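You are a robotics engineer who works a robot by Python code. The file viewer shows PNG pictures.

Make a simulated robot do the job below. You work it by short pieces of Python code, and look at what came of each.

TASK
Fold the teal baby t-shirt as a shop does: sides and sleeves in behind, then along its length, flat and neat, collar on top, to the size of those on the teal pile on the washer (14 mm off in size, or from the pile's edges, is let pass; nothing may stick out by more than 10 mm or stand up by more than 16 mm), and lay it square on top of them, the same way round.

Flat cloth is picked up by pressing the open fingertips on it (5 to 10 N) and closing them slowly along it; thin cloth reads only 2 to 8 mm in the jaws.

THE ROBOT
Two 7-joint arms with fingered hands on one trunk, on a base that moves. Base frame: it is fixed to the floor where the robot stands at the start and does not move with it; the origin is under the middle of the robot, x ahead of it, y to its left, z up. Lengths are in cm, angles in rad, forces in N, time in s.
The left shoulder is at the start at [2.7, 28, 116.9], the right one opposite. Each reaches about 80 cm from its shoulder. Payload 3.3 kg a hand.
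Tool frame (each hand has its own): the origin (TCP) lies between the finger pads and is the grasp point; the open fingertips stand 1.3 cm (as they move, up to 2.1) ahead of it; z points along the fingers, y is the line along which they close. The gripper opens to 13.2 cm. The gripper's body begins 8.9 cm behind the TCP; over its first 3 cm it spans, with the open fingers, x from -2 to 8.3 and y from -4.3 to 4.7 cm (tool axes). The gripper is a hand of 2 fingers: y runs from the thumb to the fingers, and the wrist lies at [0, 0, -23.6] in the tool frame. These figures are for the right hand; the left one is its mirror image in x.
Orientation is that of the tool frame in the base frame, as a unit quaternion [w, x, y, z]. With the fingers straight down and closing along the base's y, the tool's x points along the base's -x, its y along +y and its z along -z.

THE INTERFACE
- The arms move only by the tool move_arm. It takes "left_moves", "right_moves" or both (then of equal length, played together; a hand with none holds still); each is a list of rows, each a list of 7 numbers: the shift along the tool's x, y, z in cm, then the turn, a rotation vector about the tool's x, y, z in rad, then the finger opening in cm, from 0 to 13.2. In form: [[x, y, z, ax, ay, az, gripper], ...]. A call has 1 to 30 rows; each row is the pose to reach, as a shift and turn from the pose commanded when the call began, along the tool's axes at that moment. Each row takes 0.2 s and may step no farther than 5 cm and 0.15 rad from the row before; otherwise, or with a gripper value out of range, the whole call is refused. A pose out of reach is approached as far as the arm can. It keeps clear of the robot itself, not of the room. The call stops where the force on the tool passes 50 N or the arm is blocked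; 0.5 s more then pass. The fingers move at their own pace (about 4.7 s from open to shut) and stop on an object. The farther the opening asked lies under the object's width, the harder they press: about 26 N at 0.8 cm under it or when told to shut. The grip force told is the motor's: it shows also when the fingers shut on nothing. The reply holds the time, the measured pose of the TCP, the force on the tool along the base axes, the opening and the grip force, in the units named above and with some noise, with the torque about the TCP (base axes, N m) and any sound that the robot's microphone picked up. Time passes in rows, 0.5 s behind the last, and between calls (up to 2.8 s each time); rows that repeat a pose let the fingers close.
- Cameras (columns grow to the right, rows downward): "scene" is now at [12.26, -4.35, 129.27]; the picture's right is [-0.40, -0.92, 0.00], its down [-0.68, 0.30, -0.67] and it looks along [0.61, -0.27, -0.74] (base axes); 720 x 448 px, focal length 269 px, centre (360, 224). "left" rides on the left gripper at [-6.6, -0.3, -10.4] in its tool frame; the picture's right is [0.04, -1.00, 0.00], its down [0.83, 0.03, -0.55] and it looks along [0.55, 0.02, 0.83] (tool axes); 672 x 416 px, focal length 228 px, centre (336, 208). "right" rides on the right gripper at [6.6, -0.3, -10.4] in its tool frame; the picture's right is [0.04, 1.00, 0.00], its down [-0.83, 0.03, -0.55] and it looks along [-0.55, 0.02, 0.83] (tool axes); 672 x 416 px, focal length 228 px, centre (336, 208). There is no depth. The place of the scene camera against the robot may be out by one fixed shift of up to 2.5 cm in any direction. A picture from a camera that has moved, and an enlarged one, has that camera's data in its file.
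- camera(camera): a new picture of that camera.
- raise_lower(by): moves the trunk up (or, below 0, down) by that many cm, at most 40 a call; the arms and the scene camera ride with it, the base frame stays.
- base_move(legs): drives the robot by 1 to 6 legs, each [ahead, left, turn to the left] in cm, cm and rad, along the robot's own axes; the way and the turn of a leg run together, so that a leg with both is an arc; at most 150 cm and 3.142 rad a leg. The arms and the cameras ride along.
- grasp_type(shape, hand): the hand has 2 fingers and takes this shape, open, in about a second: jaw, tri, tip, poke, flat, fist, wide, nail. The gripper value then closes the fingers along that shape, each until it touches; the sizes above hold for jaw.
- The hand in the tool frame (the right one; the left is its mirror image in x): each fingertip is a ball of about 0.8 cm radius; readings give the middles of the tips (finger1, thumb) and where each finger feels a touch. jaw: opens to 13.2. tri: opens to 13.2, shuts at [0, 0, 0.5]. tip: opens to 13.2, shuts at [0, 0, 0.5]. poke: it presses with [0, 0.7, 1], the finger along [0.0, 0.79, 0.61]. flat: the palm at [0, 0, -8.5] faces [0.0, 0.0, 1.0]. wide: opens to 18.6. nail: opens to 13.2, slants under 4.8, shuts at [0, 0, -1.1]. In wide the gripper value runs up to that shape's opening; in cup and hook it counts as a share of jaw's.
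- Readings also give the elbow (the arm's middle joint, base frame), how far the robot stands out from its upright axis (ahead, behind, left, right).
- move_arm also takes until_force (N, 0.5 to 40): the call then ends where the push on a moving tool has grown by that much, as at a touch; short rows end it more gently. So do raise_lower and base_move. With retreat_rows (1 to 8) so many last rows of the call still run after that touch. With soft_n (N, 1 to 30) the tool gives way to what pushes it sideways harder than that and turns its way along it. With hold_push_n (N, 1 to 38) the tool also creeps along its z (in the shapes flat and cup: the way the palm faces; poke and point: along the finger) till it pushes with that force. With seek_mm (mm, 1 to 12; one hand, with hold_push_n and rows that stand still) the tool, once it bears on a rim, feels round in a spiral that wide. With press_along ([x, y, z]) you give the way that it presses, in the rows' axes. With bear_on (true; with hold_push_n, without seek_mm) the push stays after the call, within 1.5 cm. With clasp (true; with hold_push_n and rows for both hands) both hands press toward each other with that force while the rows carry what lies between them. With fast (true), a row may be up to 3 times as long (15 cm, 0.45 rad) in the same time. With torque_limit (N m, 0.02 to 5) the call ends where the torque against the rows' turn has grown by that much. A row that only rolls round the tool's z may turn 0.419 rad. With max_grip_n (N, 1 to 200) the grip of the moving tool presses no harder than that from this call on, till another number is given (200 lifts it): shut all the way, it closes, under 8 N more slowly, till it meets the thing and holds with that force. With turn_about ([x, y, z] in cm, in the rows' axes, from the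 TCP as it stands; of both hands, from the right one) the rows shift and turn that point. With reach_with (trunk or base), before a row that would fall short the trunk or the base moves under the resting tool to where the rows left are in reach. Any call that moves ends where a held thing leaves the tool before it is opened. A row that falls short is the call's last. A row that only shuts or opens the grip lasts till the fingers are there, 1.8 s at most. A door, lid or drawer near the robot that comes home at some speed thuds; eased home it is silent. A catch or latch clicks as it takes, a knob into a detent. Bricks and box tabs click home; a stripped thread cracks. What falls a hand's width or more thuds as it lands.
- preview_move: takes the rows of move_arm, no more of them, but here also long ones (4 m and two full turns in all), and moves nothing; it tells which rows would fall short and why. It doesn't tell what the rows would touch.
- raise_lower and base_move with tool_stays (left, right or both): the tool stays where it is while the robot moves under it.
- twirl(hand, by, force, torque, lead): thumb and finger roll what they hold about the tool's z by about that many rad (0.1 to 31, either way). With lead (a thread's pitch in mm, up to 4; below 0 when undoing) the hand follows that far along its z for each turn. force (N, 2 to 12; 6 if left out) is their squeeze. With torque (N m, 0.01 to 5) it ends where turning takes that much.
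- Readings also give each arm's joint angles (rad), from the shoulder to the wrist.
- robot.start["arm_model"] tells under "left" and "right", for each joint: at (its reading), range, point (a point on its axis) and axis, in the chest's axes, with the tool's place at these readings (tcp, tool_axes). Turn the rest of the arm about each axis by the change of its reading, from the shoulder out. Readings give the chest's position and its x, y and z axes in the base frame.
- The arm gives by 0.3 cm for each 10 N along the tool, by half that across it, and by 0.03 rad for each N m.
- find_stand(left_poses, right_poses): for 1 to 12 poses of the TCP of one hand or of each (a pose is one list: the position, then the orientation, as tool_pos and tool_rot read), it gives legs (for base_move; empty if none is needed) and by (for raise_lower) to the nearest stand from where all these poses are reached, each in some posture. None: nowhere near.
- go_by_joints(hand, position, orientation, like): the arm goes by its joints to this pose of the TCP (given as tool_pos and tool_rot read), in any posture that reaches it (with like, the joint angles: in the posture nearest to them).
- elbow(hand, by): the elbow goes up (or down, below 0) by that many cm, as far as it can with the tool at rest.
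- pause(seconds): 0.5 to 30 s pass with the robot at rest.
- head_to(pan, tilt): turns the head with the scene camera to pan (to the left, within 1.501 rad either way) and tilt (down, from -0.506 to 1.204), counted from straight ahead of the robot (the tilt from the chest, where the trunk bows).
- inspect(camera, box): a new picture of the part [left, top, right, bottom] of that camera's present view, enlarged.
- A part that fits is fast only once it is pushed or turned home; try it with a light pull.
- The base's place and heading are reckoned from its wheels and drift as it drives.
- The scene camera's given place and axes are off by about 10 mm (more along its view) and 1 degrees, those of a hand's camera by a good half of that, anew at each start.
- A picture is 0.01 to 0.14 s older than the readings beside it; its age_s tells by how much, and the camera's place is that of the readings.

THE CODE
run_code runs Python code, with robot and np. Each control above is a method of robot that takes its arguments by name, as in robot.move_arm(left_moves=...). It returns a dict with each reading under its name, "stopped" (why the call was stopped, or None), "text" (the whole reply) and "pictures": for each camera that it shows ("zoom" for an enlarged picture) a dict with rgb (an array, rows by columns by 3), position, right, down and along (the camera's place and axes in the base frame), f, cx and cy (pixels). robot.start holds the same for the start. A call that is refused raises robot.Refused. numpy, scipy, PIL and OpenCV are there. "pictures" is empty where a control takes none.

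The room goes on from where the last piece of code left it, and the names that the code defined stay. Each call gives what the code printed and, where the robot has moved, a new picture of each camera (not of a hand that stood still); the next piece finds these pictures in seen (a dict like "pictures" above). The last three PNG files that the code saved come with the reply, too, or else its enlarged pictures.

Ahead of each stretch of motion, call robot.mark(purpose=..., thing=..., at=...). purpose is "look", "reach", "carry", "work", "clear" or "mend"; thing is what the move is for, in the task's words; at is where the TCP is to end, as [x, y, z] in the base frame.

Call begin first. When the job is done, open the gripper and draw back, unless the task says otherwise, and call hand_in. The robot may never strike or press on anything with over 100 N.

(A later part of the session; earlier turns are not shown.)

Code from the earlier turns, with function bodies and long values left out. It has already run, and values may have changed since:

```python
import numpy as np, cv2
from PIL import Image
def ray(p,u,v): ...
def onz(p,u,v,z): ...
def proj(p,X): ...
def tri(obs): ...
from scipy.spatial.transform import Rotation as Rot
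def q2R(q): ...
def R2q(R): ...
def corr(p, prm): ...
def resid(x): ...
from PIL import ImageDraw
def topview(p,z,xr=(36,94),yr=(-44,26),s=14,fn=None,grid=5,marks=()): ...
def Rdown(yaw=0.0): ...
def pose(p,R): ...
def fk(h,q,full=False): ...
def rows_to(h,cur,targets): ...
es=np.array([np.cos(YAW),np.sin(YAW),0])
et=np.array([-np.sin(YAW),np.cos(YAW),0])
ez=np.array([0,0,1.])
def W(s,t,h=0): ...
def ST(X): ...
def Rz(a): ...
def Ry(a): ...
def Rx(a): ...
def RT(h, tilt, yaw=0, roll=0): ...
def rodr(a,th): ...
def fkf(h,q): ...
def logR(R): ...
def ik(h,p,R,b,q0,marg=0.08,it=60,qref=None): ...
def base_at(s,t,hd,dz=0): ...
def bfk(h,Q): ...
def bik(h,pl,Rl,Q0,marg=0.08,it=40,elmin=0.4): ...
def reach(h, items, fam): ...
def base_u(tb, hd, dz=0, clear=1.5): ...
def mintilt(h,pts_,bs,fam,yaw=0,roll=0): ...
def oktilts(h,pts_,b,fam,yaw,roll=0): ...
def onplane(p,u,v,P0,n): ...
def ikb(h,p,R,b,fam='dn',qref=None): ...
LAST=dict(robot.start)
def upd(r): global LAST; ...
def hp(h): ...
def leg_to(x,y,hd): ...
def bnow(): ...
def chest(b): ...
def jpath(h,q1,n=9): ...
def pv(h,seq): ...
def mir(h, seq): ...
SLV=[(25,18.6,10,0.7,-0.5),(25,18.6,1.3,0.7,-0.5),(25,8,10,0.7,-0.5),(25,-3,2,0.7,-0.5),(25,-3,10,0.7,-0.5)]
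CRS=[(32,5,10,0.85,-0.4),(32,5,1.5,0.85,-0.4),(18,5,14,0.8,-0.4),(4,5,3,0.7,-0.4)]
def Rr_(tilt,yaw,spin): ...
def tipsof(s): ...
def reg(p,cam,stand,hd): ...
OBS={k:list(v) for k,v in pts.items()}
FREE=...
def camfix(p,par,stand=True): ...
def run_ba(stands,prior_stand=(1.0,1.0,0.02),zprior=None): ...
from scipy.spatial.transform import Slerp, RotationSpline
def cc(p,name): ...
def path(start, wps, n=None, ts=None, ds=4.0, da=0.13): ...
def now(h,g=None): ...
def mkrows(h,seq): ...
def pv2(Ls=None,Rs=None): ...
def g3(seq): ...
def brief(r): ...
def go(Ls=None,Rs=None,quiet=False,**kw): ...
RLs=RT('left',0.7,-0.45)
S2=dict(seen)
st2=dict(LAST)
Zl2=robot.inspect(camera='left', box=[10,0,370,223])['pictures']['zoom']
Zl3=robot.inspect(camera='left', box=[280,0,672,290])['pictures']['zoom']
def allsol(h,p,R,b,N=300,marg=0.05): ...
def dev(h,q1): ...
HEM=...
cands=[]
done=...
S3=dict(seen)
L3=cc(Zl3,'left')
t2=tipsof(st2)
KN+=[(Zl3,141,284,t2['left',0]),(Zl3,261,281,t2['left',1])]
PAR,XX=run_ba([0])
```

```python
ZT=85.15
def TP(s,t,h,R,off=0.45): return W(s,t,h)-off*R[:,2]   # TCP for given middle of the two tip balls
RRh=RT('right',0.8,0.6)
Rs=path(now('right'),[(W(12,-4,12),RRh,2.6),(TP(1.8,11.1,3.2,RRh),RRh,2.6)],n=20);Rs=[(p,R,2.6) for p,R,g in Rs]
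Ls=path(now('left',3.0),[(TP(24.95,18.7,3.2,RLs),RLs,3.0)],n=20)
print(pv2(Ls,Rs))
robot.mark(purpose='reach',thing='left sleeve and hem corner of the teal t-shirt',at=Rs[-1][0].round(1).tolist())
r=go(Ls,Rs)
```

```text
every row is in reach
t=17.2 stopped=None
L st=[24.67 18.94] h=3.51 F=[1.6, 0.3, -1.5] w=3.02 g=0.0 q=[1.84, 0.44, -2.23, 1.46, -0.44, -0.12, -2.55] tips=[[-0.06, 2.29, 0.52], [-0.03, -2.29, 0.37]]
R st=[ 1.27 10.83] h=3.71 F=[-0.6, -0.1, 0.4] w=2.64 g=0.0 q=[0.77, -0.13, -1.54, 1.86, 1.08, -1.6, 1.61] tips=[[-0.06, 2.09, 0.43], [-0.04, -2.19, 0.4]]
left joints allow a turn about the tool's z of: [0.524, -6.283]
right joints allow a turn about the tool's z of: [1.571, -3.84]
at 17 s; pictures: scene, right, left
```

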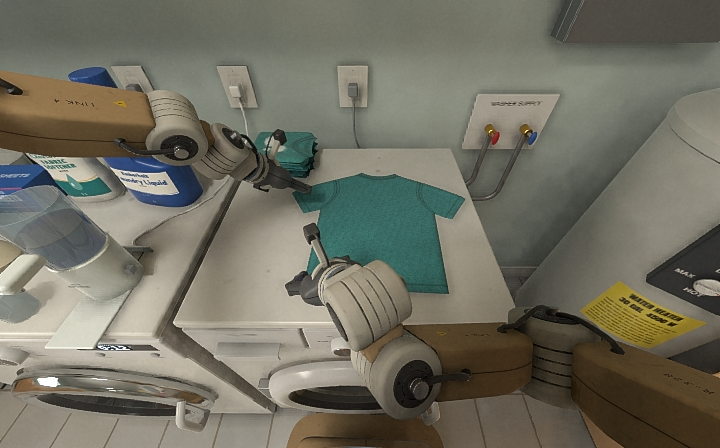

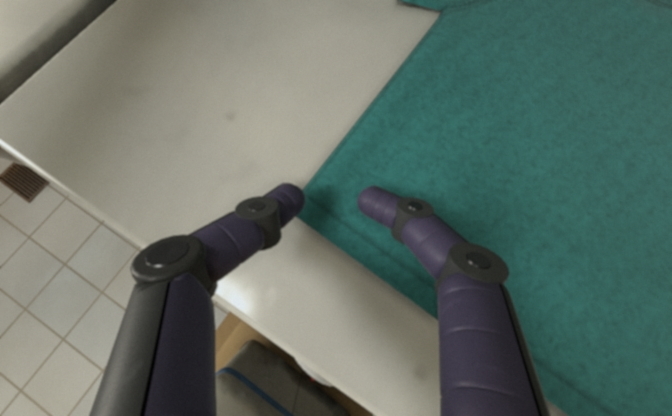

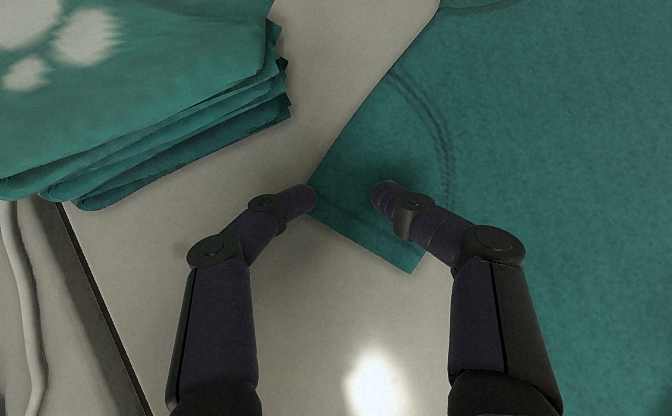

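```python
def tipsnow(h):
    p,R=hp(h);return [p+R@np.array(t) for t in LAST[h+'_fingertips']]
def overlay(h,box,marks=(),lines=(),fn=None,zc=0.35):
    z=robot.inspect(camera=h,box=box)['pictures']['zoom'];c=cc(z,h);im=np.clip(z['rgb']*1.25,0,255).astype('u1').copy()
    if h!='scene':
      for X in tipsnow(h):
        u,v=proj(c,X);cv2.circle(im,(int(u),int(v)),3,(255,0,0),-1)
        u,v=proj(c,[X[0],X[1],ZT+zc]);cv2.drawMarker(im,(int(u),int(v)),(255,255,0),cv2.MARKER_CROSS,10)
    for X in marks:
        u,v=proj(c,X);cv2.circle(im,(int(u),int(v)),4,(255,0,255),1)
    for l in lines:
        cv2.polylines(im,[np.array([proj(c,X) for X in l]).round().astype('i4')],False,(255,0,255),1)
    Image.fromarray(im).save(fn or h+'_ov.png');return c
def outline(z=0.3): return [XX[n]*[1,1,0]+[0,0,ZT+z] for n in ('hemL','pitL','slL_in','slL_out','neckL','neckR','slR_out','slR_in','pitR','hemR','hemL')]
cl=overlay('left',[250,140,470,290],lines=[outline()[1:4]]);cr=overlay('right',[240,130,460,280],lines=[[outline()[1],outline()[0],W(0.09,0,0.3)]])
print([ST(X).round(2) for h in ('left','right') for X in tipsnow(h)])
```

```text
[array([26.01, 20.84]), array([23.91, 16.76]), array([2.68, 9.25]), array([ 0.25, 12.78])]
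at 17 s; pictures: left_ov.png, right_ov.png
```

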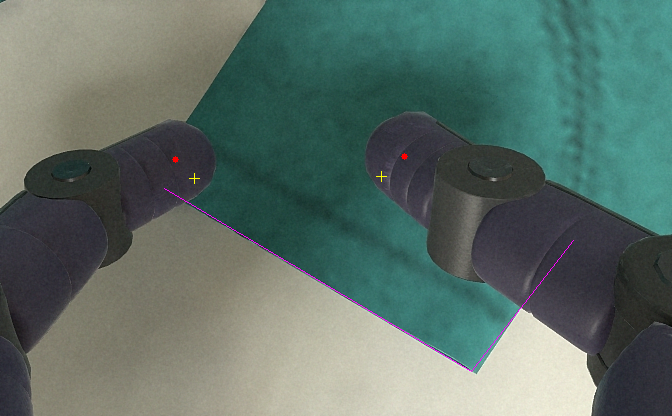

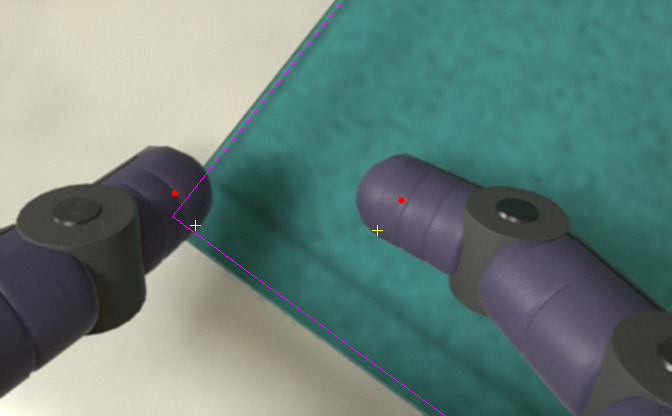

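```python
Ls=[(TP(24.95,18.7,h_,RLs),RLs,3.0) for h_ in (2.4,1.8,1.5,1.25,1.0,0.75,0.5)]
Rs=[(TP(1.8,11.1,h_,RRh),RRh,2.6) for h_ in (2.6,2.1,1.8,1.8,1.8,1.8,1.8)]
robot.mark(purpose='reach',thing='left sleeve of the teal t-shirt',at=Ls[-3][0].round(1).tolist())
r=go(Ls,Rs,until_force=3)
print([(ST(X).round(2),round(X[2]-ZT,2)) for h in ('left','right') for X in tipsnow(h)])
print(r['text'])
```

```text
t=19.4 stopped=stopped in row 7 (left hand): the force on the tool changed by as much as was asked; the commanded pose now lies on the row's line, as far along as the tool got
L st=[24.71 18.75] h=1.34 F=[1.6, 0.4, 0.0] w=2.93 g=0.1 q=[1.79, 0.42, -2.24, 1.41, -0.42, -0.13, -2.57] tips=[[-0.06, 2.29, 0.52], [0.0, -2.23, 0.5]]
R st=[ 1.57 11.01] h=2.13 F=[-0.1, 0.3, 0.2] w=2.64 g=0.1 q=[0.7, -0.13, -1.51, 1.82, 1.07, -1.52, 1.57] tips=[[-0.06, 2.09, 0.43], [-0.04, -2.19, 0.4]]
left joints allow a turn about the tool's z of: [0.524, -6.283]
right joints allow a turn about the tool's z of: [0.175, -4.538]
stopped in row 7 (left hand): the force on the tool changed by as much as was asked; the commanded pose now lies on the row's line, as far along as the tool got
[(array([26.05, 20.65]), np.float64(0.98)), (array([24.03, 16.61]), np.float64(0.96)), (array([2.97, 9.43]), np.float64(1.8)), (array([ 0.56, 12.97]), np.float64(1.82))]
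clock: 19.4
left_tool_pos: [68.36, 3.7, 86.49]
left_tool_rot: [0.334, 0.171, 0.925, -0.062]
left_ft_force: [1.6, 0.4, 0.0]
left_wrist_torque: [-0.1, 0.08, -0.09]
left_width: 2.93
left_gripper_force: 0.1
left_shape: jaw
left_fingertips: [[-0.06, 2.29, 0.52], [0.0, -2.23, 0.5]]
left_joint angles: [1.787, 0.421, -2.239, 1.412, -0.419, -0.126, -2.567]
left_elbow: [35.6, 20.8, 120.2]
right_tool_pos: [45.96, -5.98, 87.28]
right_tool_rot: [-0.129, 0.868, 0.308, 0.369]
right_ft_force: [-0.1, 0.3, 0.2]
right_wrist_torque: [-0.03, 0.0, 0.0]
right_width: 2.64
right_gripper_force: 0.1
right_shape: jaw
right_fingertips: [[-0.06, 2.09, 0.43], [-0.04, -2.19, 0.4]]
right_joint angles: [0.695, -0.134, -1.51, 1.817, 1.07, -1.525, 1.569]
right_elbow: [32.4, -39.1, 94.5]
left joints allow a turn about the tool's z of: [0.524, -6.283]
right joints allow a turn about the tool's z of: [0.175, -4.538]
trunk travel left (down, up): [-45.1, 31.0]
robot x, y, heading: [9.9, -20.41, 0.109]
stands out: [63.0, 30.0, 46.0, 34.0]
chest position: [11.02, -19.86, 116.88]
chest axes: [[0.9934, 0.1088, -0.0368], [-0.109, 0.994, -0.0012], [0.0364, 0.0052, 0.9993]]
head pan, tilt: [0.051, 0.799]
stopped in row 7 (left hand): the force on the tool changed by as much as was asked; the commanded pose now lies on the row's line, as far along as the tool got
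at 19 s; pictures: scene, right, left
```

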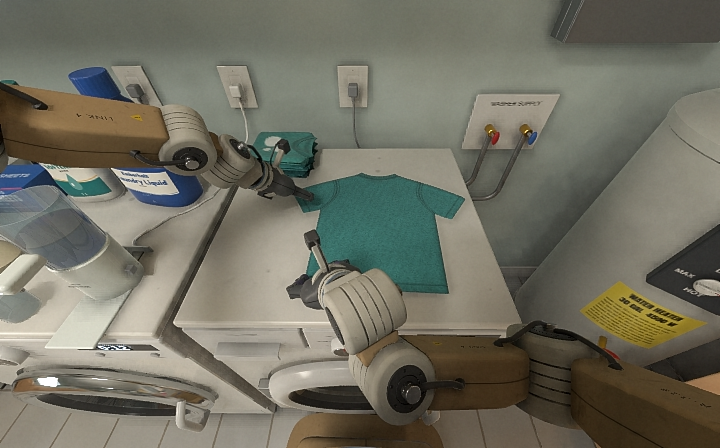

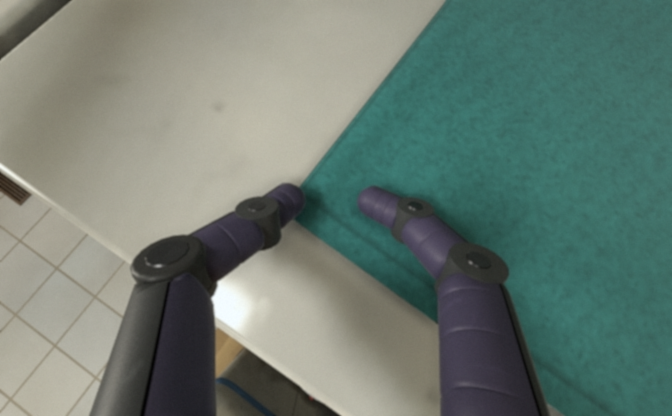

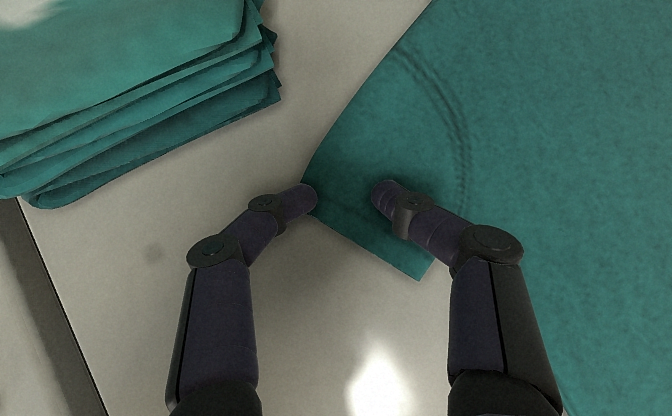

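```python
def pinch(h,g0,inner_sign,push=6,pre=3,step=0.4,post=3,keep=1.0):
    # inner_sign: +1 if the tip that is to stay put is at tool +y
    p,R=hp(h);al=(R.T@np.array([0,0,-1.])).tolist()
    rows=[[0,0,0,0,0,0,g0]]*pre
    for g in np.arange(g0-step,0.25,-step):
        rows.append([0,float(inner_sign*keep*(g0-g)/2),0,0,0,0,float(g)])
    y=float(inner_sign*keep*(g0-0.4)/2)
    rows+=[[0,y,0,0,0,0,0.0]]*post
    r=upd(robot.move_arm(**{h+'_moves':rows},hold_push_n=push,press_along=al));brief(r)
    print([(ST(X).round(2),round(X[2]-ZT,2)) for X in tipsnow(h)]);return r
robot.mark(purpose='work',thing='pinch the left sleeve',at=TP(24.4,17.5,1.0,RLs).round(1).tolist())
r=pinch('left',3.0,-1,push=5.5)
z=robot.inspect(camera='left',box=[240,120,480,290])
z=robot.inspect(camera='scene',box=[260,150,380,230])
```

```text
t=21.9 stopped=None
L st=[24.17 17.76] h=1.07 F=[1.6, 2.7, 6.6] w=1.37 g=25.8 q=[1.78, 0.41, -2.23, 1.44, -0.42, -0.16, -2.55] tips=[[0.01, 0.74, 0.11], [0.08, -0.93, 0.27]]
R st=[ 1.56 10.99] h=2.14 F=[0.1, 0.4, 0.3] w=2.64 g=0.1 q=[0.69, -0.13, -1.51, 1.82, 1.07, -1.52, 1.57] tips=[[-0.06, 2.09, 0.43], [-0.04, -2.19, 0.4]]
left_mean force: [2.15, 2.15, 5.36]
left_touch: [-, [0.52, -1.07, 1.18]]
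right_mean force: [-0.02, 0.37, 0.27]
left joints allow a turn about the tool's z of: [0.524, -6.283]
[(array([24.55, 18.4 ]), np.float64(0.98)), (array([23.87, 16.87]), np.float64(0.81))]
at 22 s; pictures: scene, left, 123_zoom.png, 124_zoom.png
```

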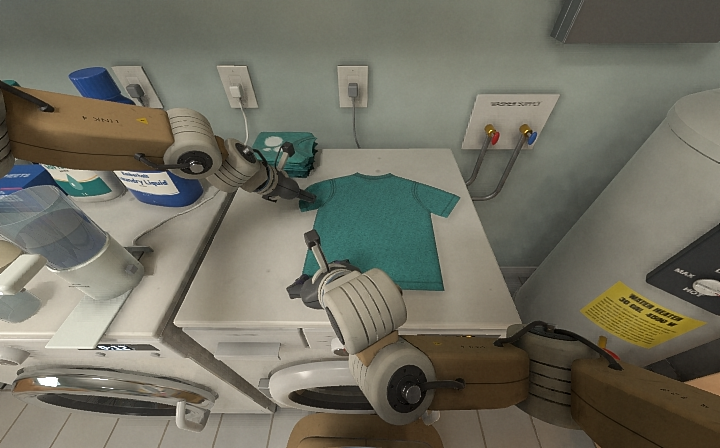

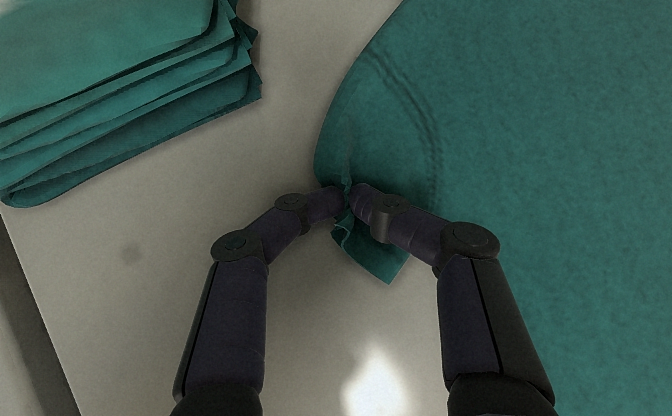

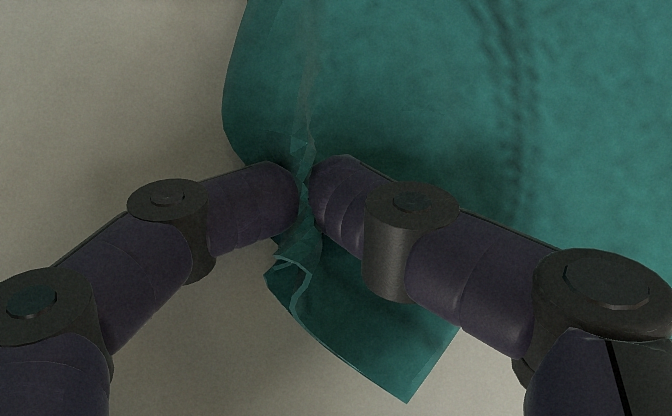

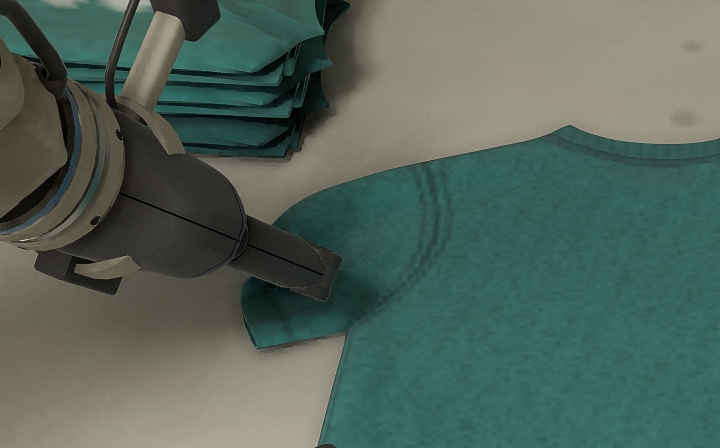

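```python
def grab(cam,box): 
    z=robot.inspect(camera=cam,box=box)['pictures']['zoom'];return cc(z,cam)
def sttop(p,h=0.3,sr=(-8,50),tr=(-26,38),s=14,fn='top.png',grid=5,marks=(),gain=1.2):
    H=int((sr[1]-sr[0])*s);Wd=int((tr[1]-tr[0])*s)
    ss=sr[1]-(np.arange(H)+.5)/s; tt=tr[1]-(np.arange(Wd)+.5)/s
    Sg,Tg=np.meshgrid(ss,tt,indexing='ij');X=W(0,0,h)+Sg[...,None]*es+Tg[...,None]*et
    im=np.zeros((H,Wd,3),'u1')
    for c in (p if isinstance(p,list) else [p]):
        r=X-np.array(c['position']);zz=r@c['along'];zz=np.where(zz>1e-3,zz,np.nan)
        u=np.nan_to_num(c['cx']+c['f']*(r@c['right'])/zz,nan=-9);v=np.nan_to_num(c['cy']+c['f']*(r@c['down'])/zz,nan=-9)
        a=cv2.remap(np.ascontiguousarray(c['rgb']),(u-.5).astype('f4'),(v-.5).astype('f4'),cv2.INTER_CUBIC)
        m=(u>1)&(v>1)&(u<c['rgb'].shape[1]-1)&(v<c['rgb'].shape[0]-1);im[m]=a[m]
    I=Image.fromarray(np.clip(im*gain,0,255).astype('u1'));d=ImageDraw.Draw(I,'RGBA')
    if grid:
        for g in np.arange(np.ceil(sr[0]/grid)*grid,sr[1],grid):
            yy=(sr[1]-g)*s;d.line([0,yy,Wd,yy],fill=(255,255,0,60));d.text((2,yy-11),'%g'%g,fill=(255,0,0,255))
        for g in np.arange(np.ceil(tr[0]/grid)*grid,tr[1],grid):
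            xx=(tr[1]-g)*s;d.line([xx,0,xx,H],fill=(255,255,0,60));d.text((xx+2,2),'%g'%g,fill=(255,0,0,255))
    for m in marks:
        m=np.atleast_2d(m);P=[((tr[1]-a[1])*s,(sr[1]-a[0])*s) for a in m]
        if len(P)==1:d.ellipse([P[0][0]-3,P[0][1]-3,P[0][0]+3,P[0][1]+3],outline=(255,0,0,255))
        else:d.line(P,fill=(255,0,255,200))
    if fn:I.save(fn)
    return I
OUT=np.array([ST(x) for x in outline()])
cs=grab('scene',[270,150,490,300])
sttop(cs,sr=(-4,42),tr=(-25,25),s=20,marks=[OUT])
cr=overlay('right',[240,130,460,280],lines=[[outline()[1],outline()[0],W(0.09,0,0.3)]])
```

```text
at 22 s; pictures: top.png, right_ov.png
```

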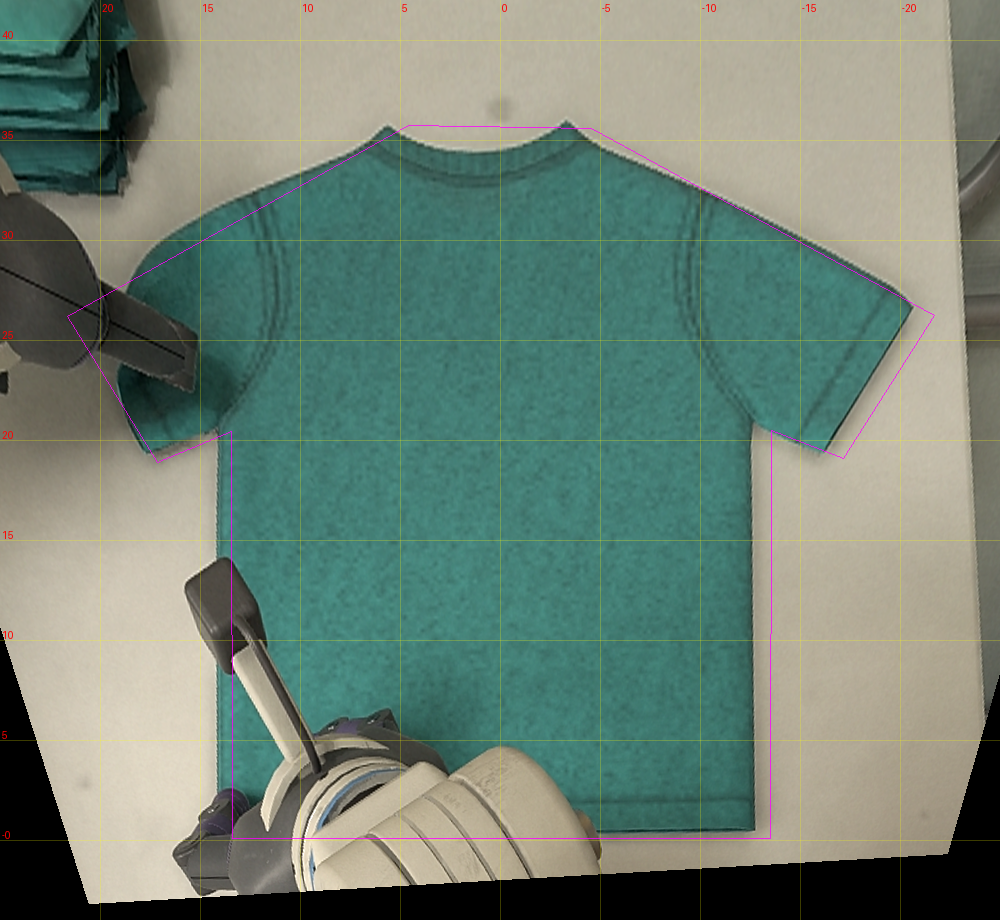

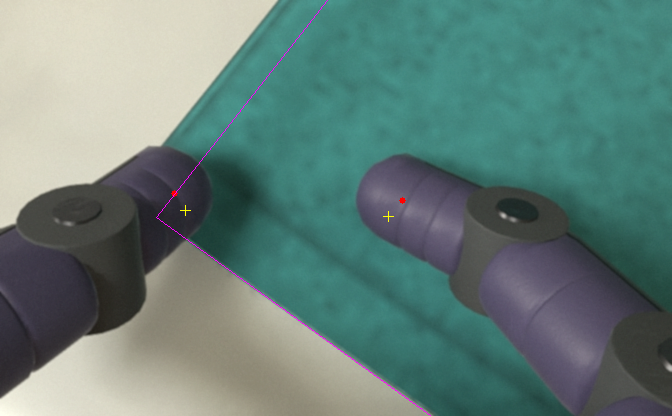

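```python
Rs=[(TP(1.9,11.9,h_,RRh),RRh,2.6) for h_ in (1.7,1.4,1.15,0.9,0.7,0.5)]
robot.mark(purpose='reach',thing='left hem corner of the teal t-shirt',at=Rs[-3][0].round(1).tolist())
r=go(None,Rs,until_force=2.5)
print([(ST(X).round(2),round(X[2]-ZT,2)) for X in tipsnow('right')])
robot.mark(purpose='work',thing='pinch the left hem corner',at=TP(2.6,10.9,1.0,RRh).round(1).tolist())
r=pinch('right',2.6,+1,push=6,keep=1.3)
z=robot.inspect(camera='right',box=[220,110,480,290])
cs=grab('scene',[270,150,490,300])
sttop(cs,sr=(-4,42),tr=(-25,25),s=20,marks=[OUT]);
```

```text
t=24.2 stopped=stopped in row 6 (right hand): the force on the tool changed by as much as was asked; the commanded pose now lies on the row's line, as far along as the tool got
L st=[24.18 17.72] h=1.13 F=[2.2, 0.4, -0.4] w=1.33 g=26.3 q=[1.78, 0.41, -2.23, 1.44, -0.42, -0.16, -2.55] tips=[[-0.02, 0.61, 0.11], [0.08, -0.93, 0.27]]
R st=[ 1.73 11.68] h=1.14 F=[0.1, 0.6, 2.7] w=2.64 g=0.0 q=[0.63, -0.13, -1.45, 1.79, 0.86, -1.47, 1.7] tips=[[-0.06, 2.09, 0.43], [-0.04, -2.19, 0.4]]
right_touch: [-, [-0.46, -2.41, 1.4]]
right joints allow a turn about the tool's z of: [0.0, -6.283]
stopped in row 6 (right hand): the force on the tool changed by as much as was asked; the commanded pose now lies on the row's line, as far along as the tool got
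[(array([ 3.12, 10.1 ]), np.float64(0.81)), (array([ 0.72, 13.64]), np.float64(0.83))]
t=26.6 stopped=None
L st=[24.17 17.71] h=1.20 F=[1.7, 0.2, 1.3] w=0.82 g=26.2 q=[1.78, 0.41, -2.23, 1.44, -0.42, -0.16, -2.55] tips=[[0.05, 0.62, 0.22], [0.0, -0.9, 0.28]]
R st=[ 2.41 10.57] h=0.98 F=[-1.4, 2.3, 6.3] w=1.16 g=26.0 q=[0.59, -0.1, -1.39, 1.82, 0.83, -1.44, 1.66] tips=[[0.01, 0.67, 0.2], [-0.02, -0.83, 0.19]]
left_mean force: [1.69, 0.23, 1.45]
left_touch: [-, [0.51, -1.12, 1.26]]
right_mean force: [-1.25, 2.24, 6.11]
right_touch: [-, [-0.44, -1.01, 1.24]]
right joints allow a turn about the tool's z of: [0.0, -6.283]
[(array([ 2.91, 10.1 ]), np.float64(0.85)), (array([ 2.04, 11.32]), np.float64(0.83))]
at 27 s; pictures: scene, right, left, top.png
```

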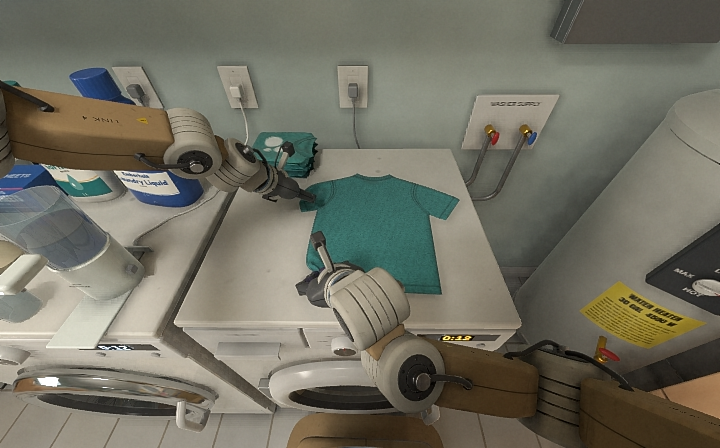

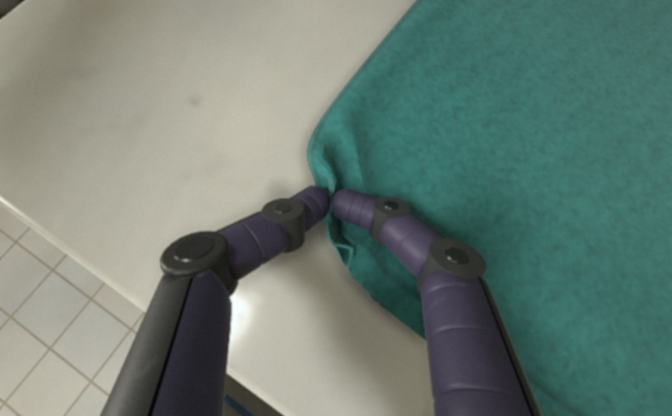

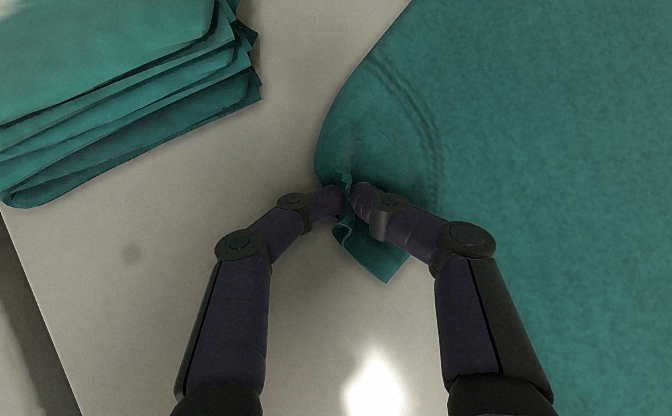

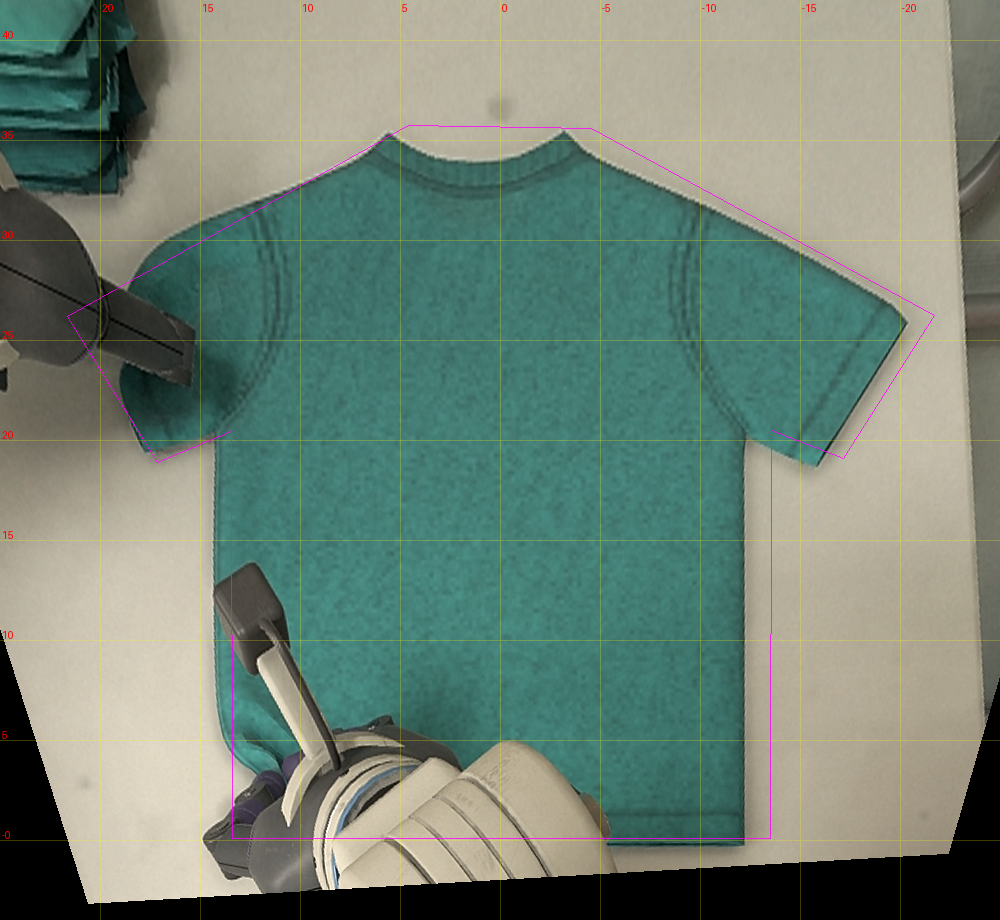

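```python
def tipmid(h): a=tipsnow(h);m=(a[0]+a[1])/2;return np.r_[ST(m),m[2]-ZT]
def arc(a,b,apex,n,pw=1.35):
    # from a to b (s,t,h), peaked arc
    out=[]
    for k in range(1,n+1):
        u=k/n; u=0.5*(u+u*u*(3-2*u)); p=np.array(a)+(np.array(b)-np.array(a))*u
        base=p[2]; mid=(a[2]+b[2])/2
        p[2]=base+(apex-mid)*(1-abs(2*u-1)**pw); out.append(p)
    return out
aL=tipmid('left');aR=tipmid('right');print(aL,aR)
n=14
PL=arc(aL,(24.2,0.3,2.2),8.6,n,1.6);PR=arc(aR,(2.5,6.6,2.0),3.6,n,2.0)
Ls=[(TP(*p,RLs,0.25),RLs,0) for p in PL];Rs=[(TP(*p,RRh,0.2),RRh,0) for p in PR]
txt=pv2(Ls,Rs);print(txt)
if txt.startswith('every'):
    robot.mark(purpose='work',thing='fold the left side and sleeve in',at=Ls[-1][0].round(1).tolist())
    r=go(Ls,Rs)
    cs=grab('scene',[270,150,490,300]);sttop(cs,h=0.5,sr=(-4,42),tr=(-25,25),s=20,marks=[[(-1,8.57),(36,8.57)],[(-1,-12.2),(20,-12.2)]]);
```

```text
[24.23723386 17.51889045  0.99281095] [ 2.47454459 10.71217901  0.84137651]
every row is in reach
t=30.6 stopped=None
L st=[24.1   0.34] h=2.20 F=[1.8, 0.3, -1.6] w=0.46 g=11.9 q=[1.72, -0.08, -2.12, 1.11, -0.62, -0.17, -2.33] tips=[[-0.01, 0.49, 0.31], [0.05, -1.04, 0.45]]
R st=[2.47 6.47] h=1.83 F=[0.1, 0.4, 0.4] w=0.72 g=11.8 q=[0.61, 0.02, -1.37, 1.98, 0.84, -1.52, 1.63] tips=[[-0.02, 0.79, 0.33], [-0.01, -0.8, 0.27]]
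left joints allow a turn about the tool's z of: [1.047, -5.411]
right joints allow a turn about the tool's z of: [1.745, -4.538]
at 31 s; pictures: scene, right, left, top.png
```

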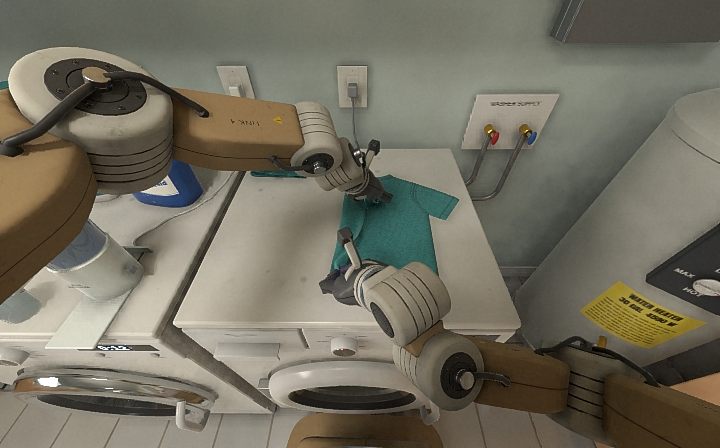

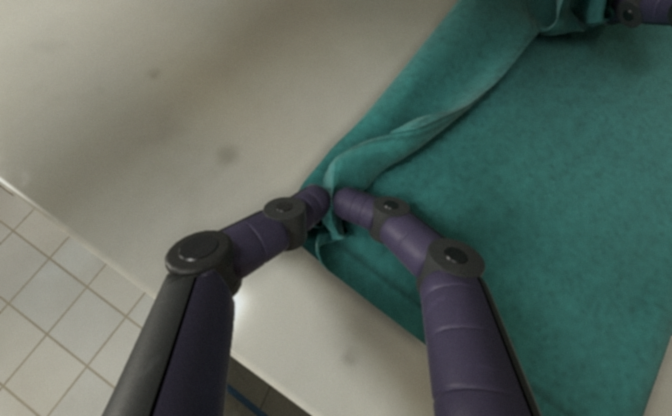

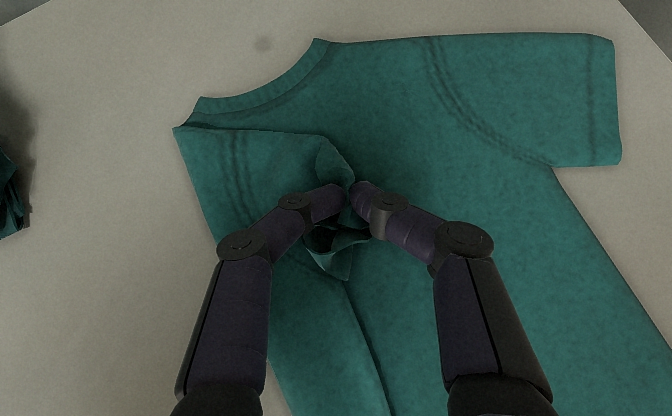

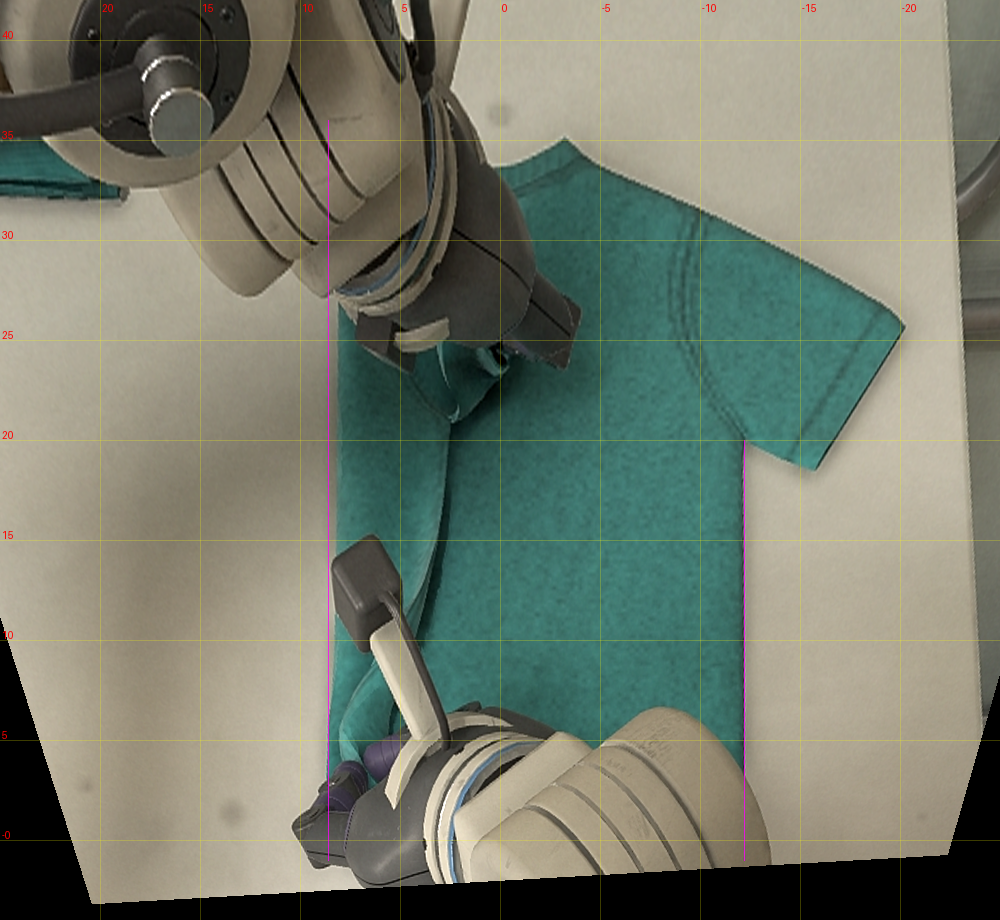

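```python
cl=grab('left',[160,80,460,330]);cr=grab('right',[220,90,500,290])
cL=cc(seen['left'],'left');cR=cc(seen['right'],'right')
a=sttop(cL,h=0.6,sr=(12,40),tr=(-8,14),s=24,fn=None,grid=2,gain=1.5);b=sttop(cR,h=0.6,sr=(-4,24),tr=(-8,14),s=24,fn=None,grid=2)
Image.fromarray(np.hstack([np.array(a),np.array(b)])).save('tops.png')
Image.fromarray(np.hstack([np.clip(cl['rgb']*1.6,0,255).astype('u1'),cr['rgb']])).save('zooms.png')
```

```text
at 32 s; pictures: tops.png, zooms.png
```

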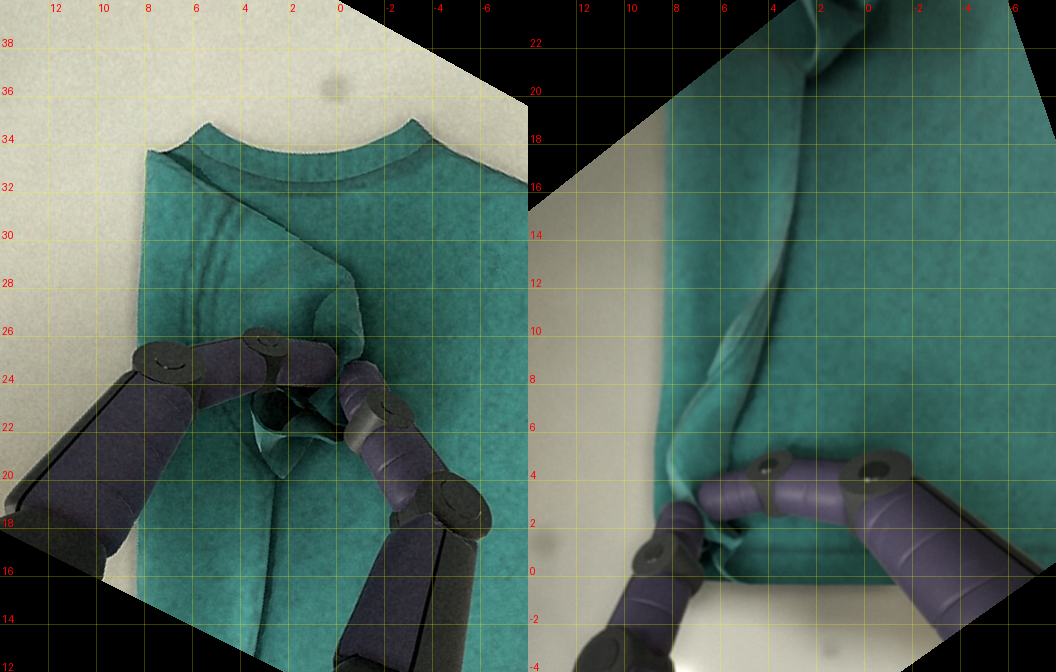

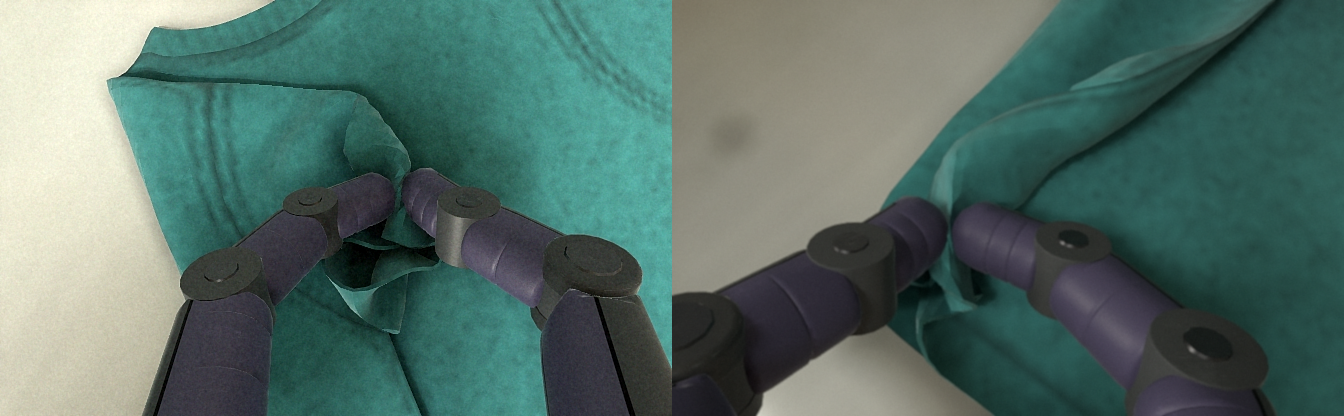

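```python
def rel(h,inner,g=3.2,n=6,up=0.0):
    p,R=hp(h);return [(p+R[:,1]*inner*(g*k/n)/2+ez*up*k/n,R,g*k/n) for k in range(1,n+1)]
Ls=rel('left',-1);Rs=rel('right',+1)
robot.mark(purpose='clear',thing='left side of the teal t-shirt',at=Ls[-1][0].round(1).tolist())
r=go(Ls,Rs)
cl=grab('left',[160,80,460,330]);cr=grab('right',[200,90,480,290])
Image.fromarray(np.hstack([np.clip(cl['rgb']*1.6,0,255).astype('u1'),cr['rgb']])).save('zooms.png')
```

```text
t=33.8 stopped=None
L st=[23.42 -1.12] h=2.25 F=[1.7, 0.2, -1.5] w=3.27 g=0.1 q=[1.72, -0.12, -2.11, 1.1, -0.64, -0.18, -2.3] tips=[[0.03, 2.33, 0.54], [0.03, -2.42, 0.43]]
R st=[3.35 5.15] h=1.85 F=[-0.2, 0.3, 0.4] w=3.15 g=0.1 q=[0.55, 0.04, -1.27, 2.0, 0.82, -1.51, 1.54] tips=[[-0.04, 2.34, 0.5], [-0.01, -2.46, 0.47]]
left joints allow a turn about the tool's z of: [1.047, -5.061]
right joints allow a turn about the tool's z of: [1.92, -4.538]
at 34 s; pictures: scene, right, left, zooms.png
```

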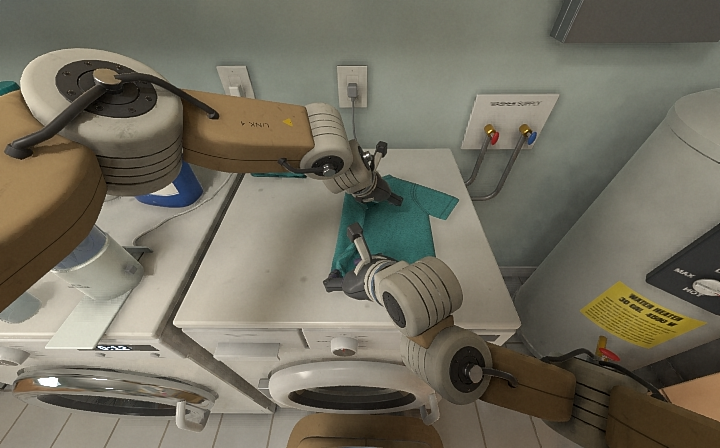

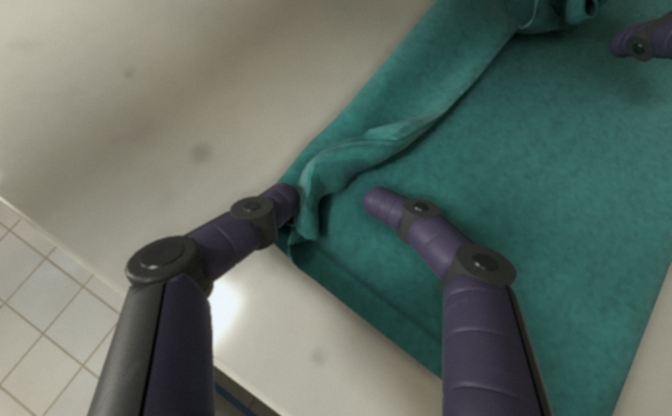

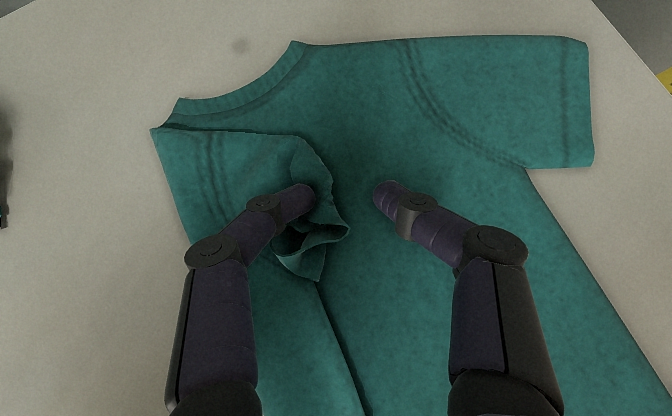

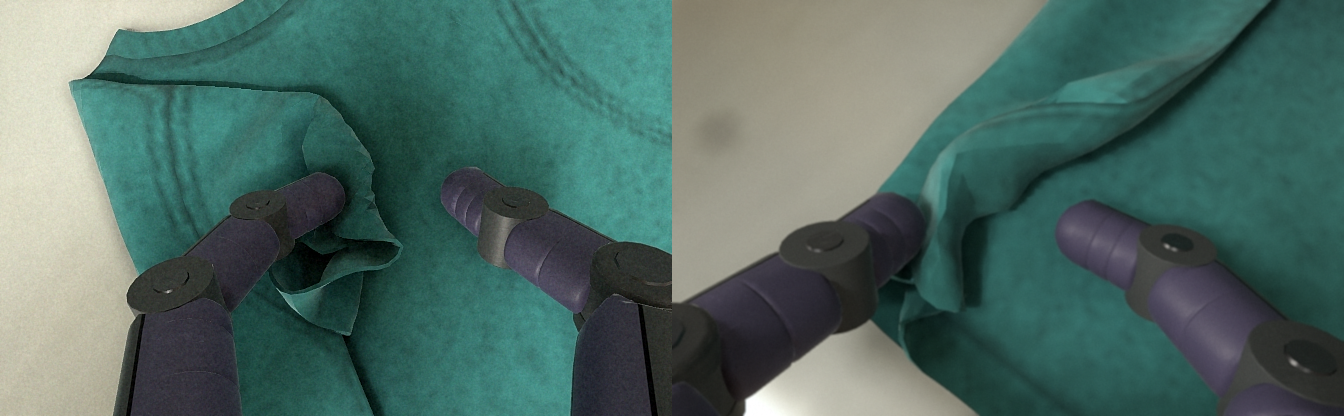

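```python
def shiftseq(h,ds,g=None,R=None):
    p,R0=hp(h);g=LAST[h+'_width'] if g is None else g
    return [(p+d[0]*es+d[1]*et+d[2]*ez,R0 if R is None else R,g) for d in ds]
dL=[(0.1*k,-0.75*k,-0.2 if k>1 else -0.1) for k in range(1,9)]+[(0.9,-6.6,0.6),(0.9,-7,2),(0.9,-7,3.5)]
dR=[(-0.1*k,-0.65*k,0) for k in range(1,9)]+[(-0.9,-5.8,0.8),(-0.9,-6.2,2.2),(-0.9,-6.2,3.7)]
Ls=shiftseq('left',dL,3.2);Rs=shiftseq('right',dR,3.2)
txt=pv2(Ls,Rs);print(txt)
if txt.startswith('every'):
    robot.mark(purpose='work',thing='smooth the left sleeve and side flat',at=Ls[-1][0].round(1).tolist())
    r=go(Ls,Rs)
    cl=grab('left',[110,80,410,330]);cr=grab('right',[150,90,430,290])
    Image.fromarray(np.hstack([np.clip(cl['rgb']*1.6,0,255).astype('u1'),cr['rgb']])).save('zooms.png')
```

```text
left hand would fall short: row 7, 8, 9, 10, 11 (row 7: the arm would meet the robot's body; short by 0.7 cm and 0.0 rad; no clear posture reaches the last pose from here; it does with the base 10.0 cm ahead and 0.0 to the left; it does with the tool turned by [0.07, -0.227, 0.122] rad about the base axes; with reach_with the robot looks for a place from which the rows are in reach)
at 34 s; pictures: scene
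```

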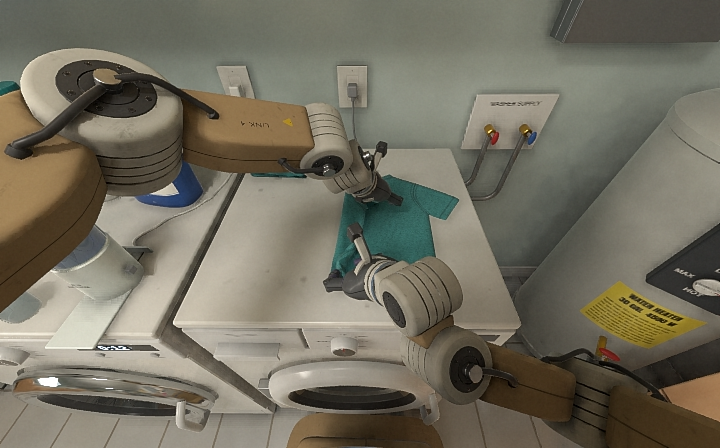

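```python
def slerp(Ra,Rb,u): return Slerp([0,1],Rot.from_matrix([Ra,Rb]))([u]).as_matrix()[0]
def tipseq(h,i,ds,Rend,g,us=None):
    p,R0=hp(h);tp=np.array(LAST[h+'_fingertips'][i]);X=p+R0@tp;out=[]
    for k,d in enumerate(ds):
        R=slerp(R0,Rend,(k+1)/len(ds) if us is None else us[k]);out.append((X+d[0]*es+d[1]*et+d[2]*ez-R@tp,R,g))
    return out
us=[min(1,k/8) for k in range(1,12)]
Ls=tipseq('left',0,dL,RT('left',0.82,-0.72),3.2,us)
txt=pv2(Ls,Rs);print(txt)
if txt.startswith('every'):
    robot.mark(purpose='work',thing='smooth the left sleeve and side flat',at=Ls[-1][0].round(1).tolist())
    r=go(Ls,Rs)
    cl=grab('left',[110,80,410,330]);cr=grab('right',[150,90,430,290])
    Image.fromarray(np.hstack([np.clip(cl['rgb']*1.6,0,255).astype('u1'),cr['rgb']])).save('zooms.png')
```

```text
every row is in reach
t=36.6 stopped=None
L st=[23.84 -7.66] h=5.61 F=[2.4, -0.1, -1.8] w=3.31 g=0.0 q=[1.73, -0.16, -2.14, 1.02, -0.41, -0.05, -2.52] tips=[[0.03, 2.33, 0.54], [0.03, -2.42, 0.43]]
R st=[ 2.41 -1.1 ] h=5.55 F=[0.0, 0.1, 0.0] w=3.19 g=0.1 q=[0.61, 0.22, -1.25, 2.28, 0.78, -1.68, 1.62] tips=[[-0.04, 2.34, 0.5], [-0.01, -2.46, 0.47]]
left joints allow a turn about the tool's z of: [0.873, -4.538]
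right joints allow a turn about the tool's z of: [1.396, -4.712]
at 37 s; pictures: scene, right, left, zooms.png
```

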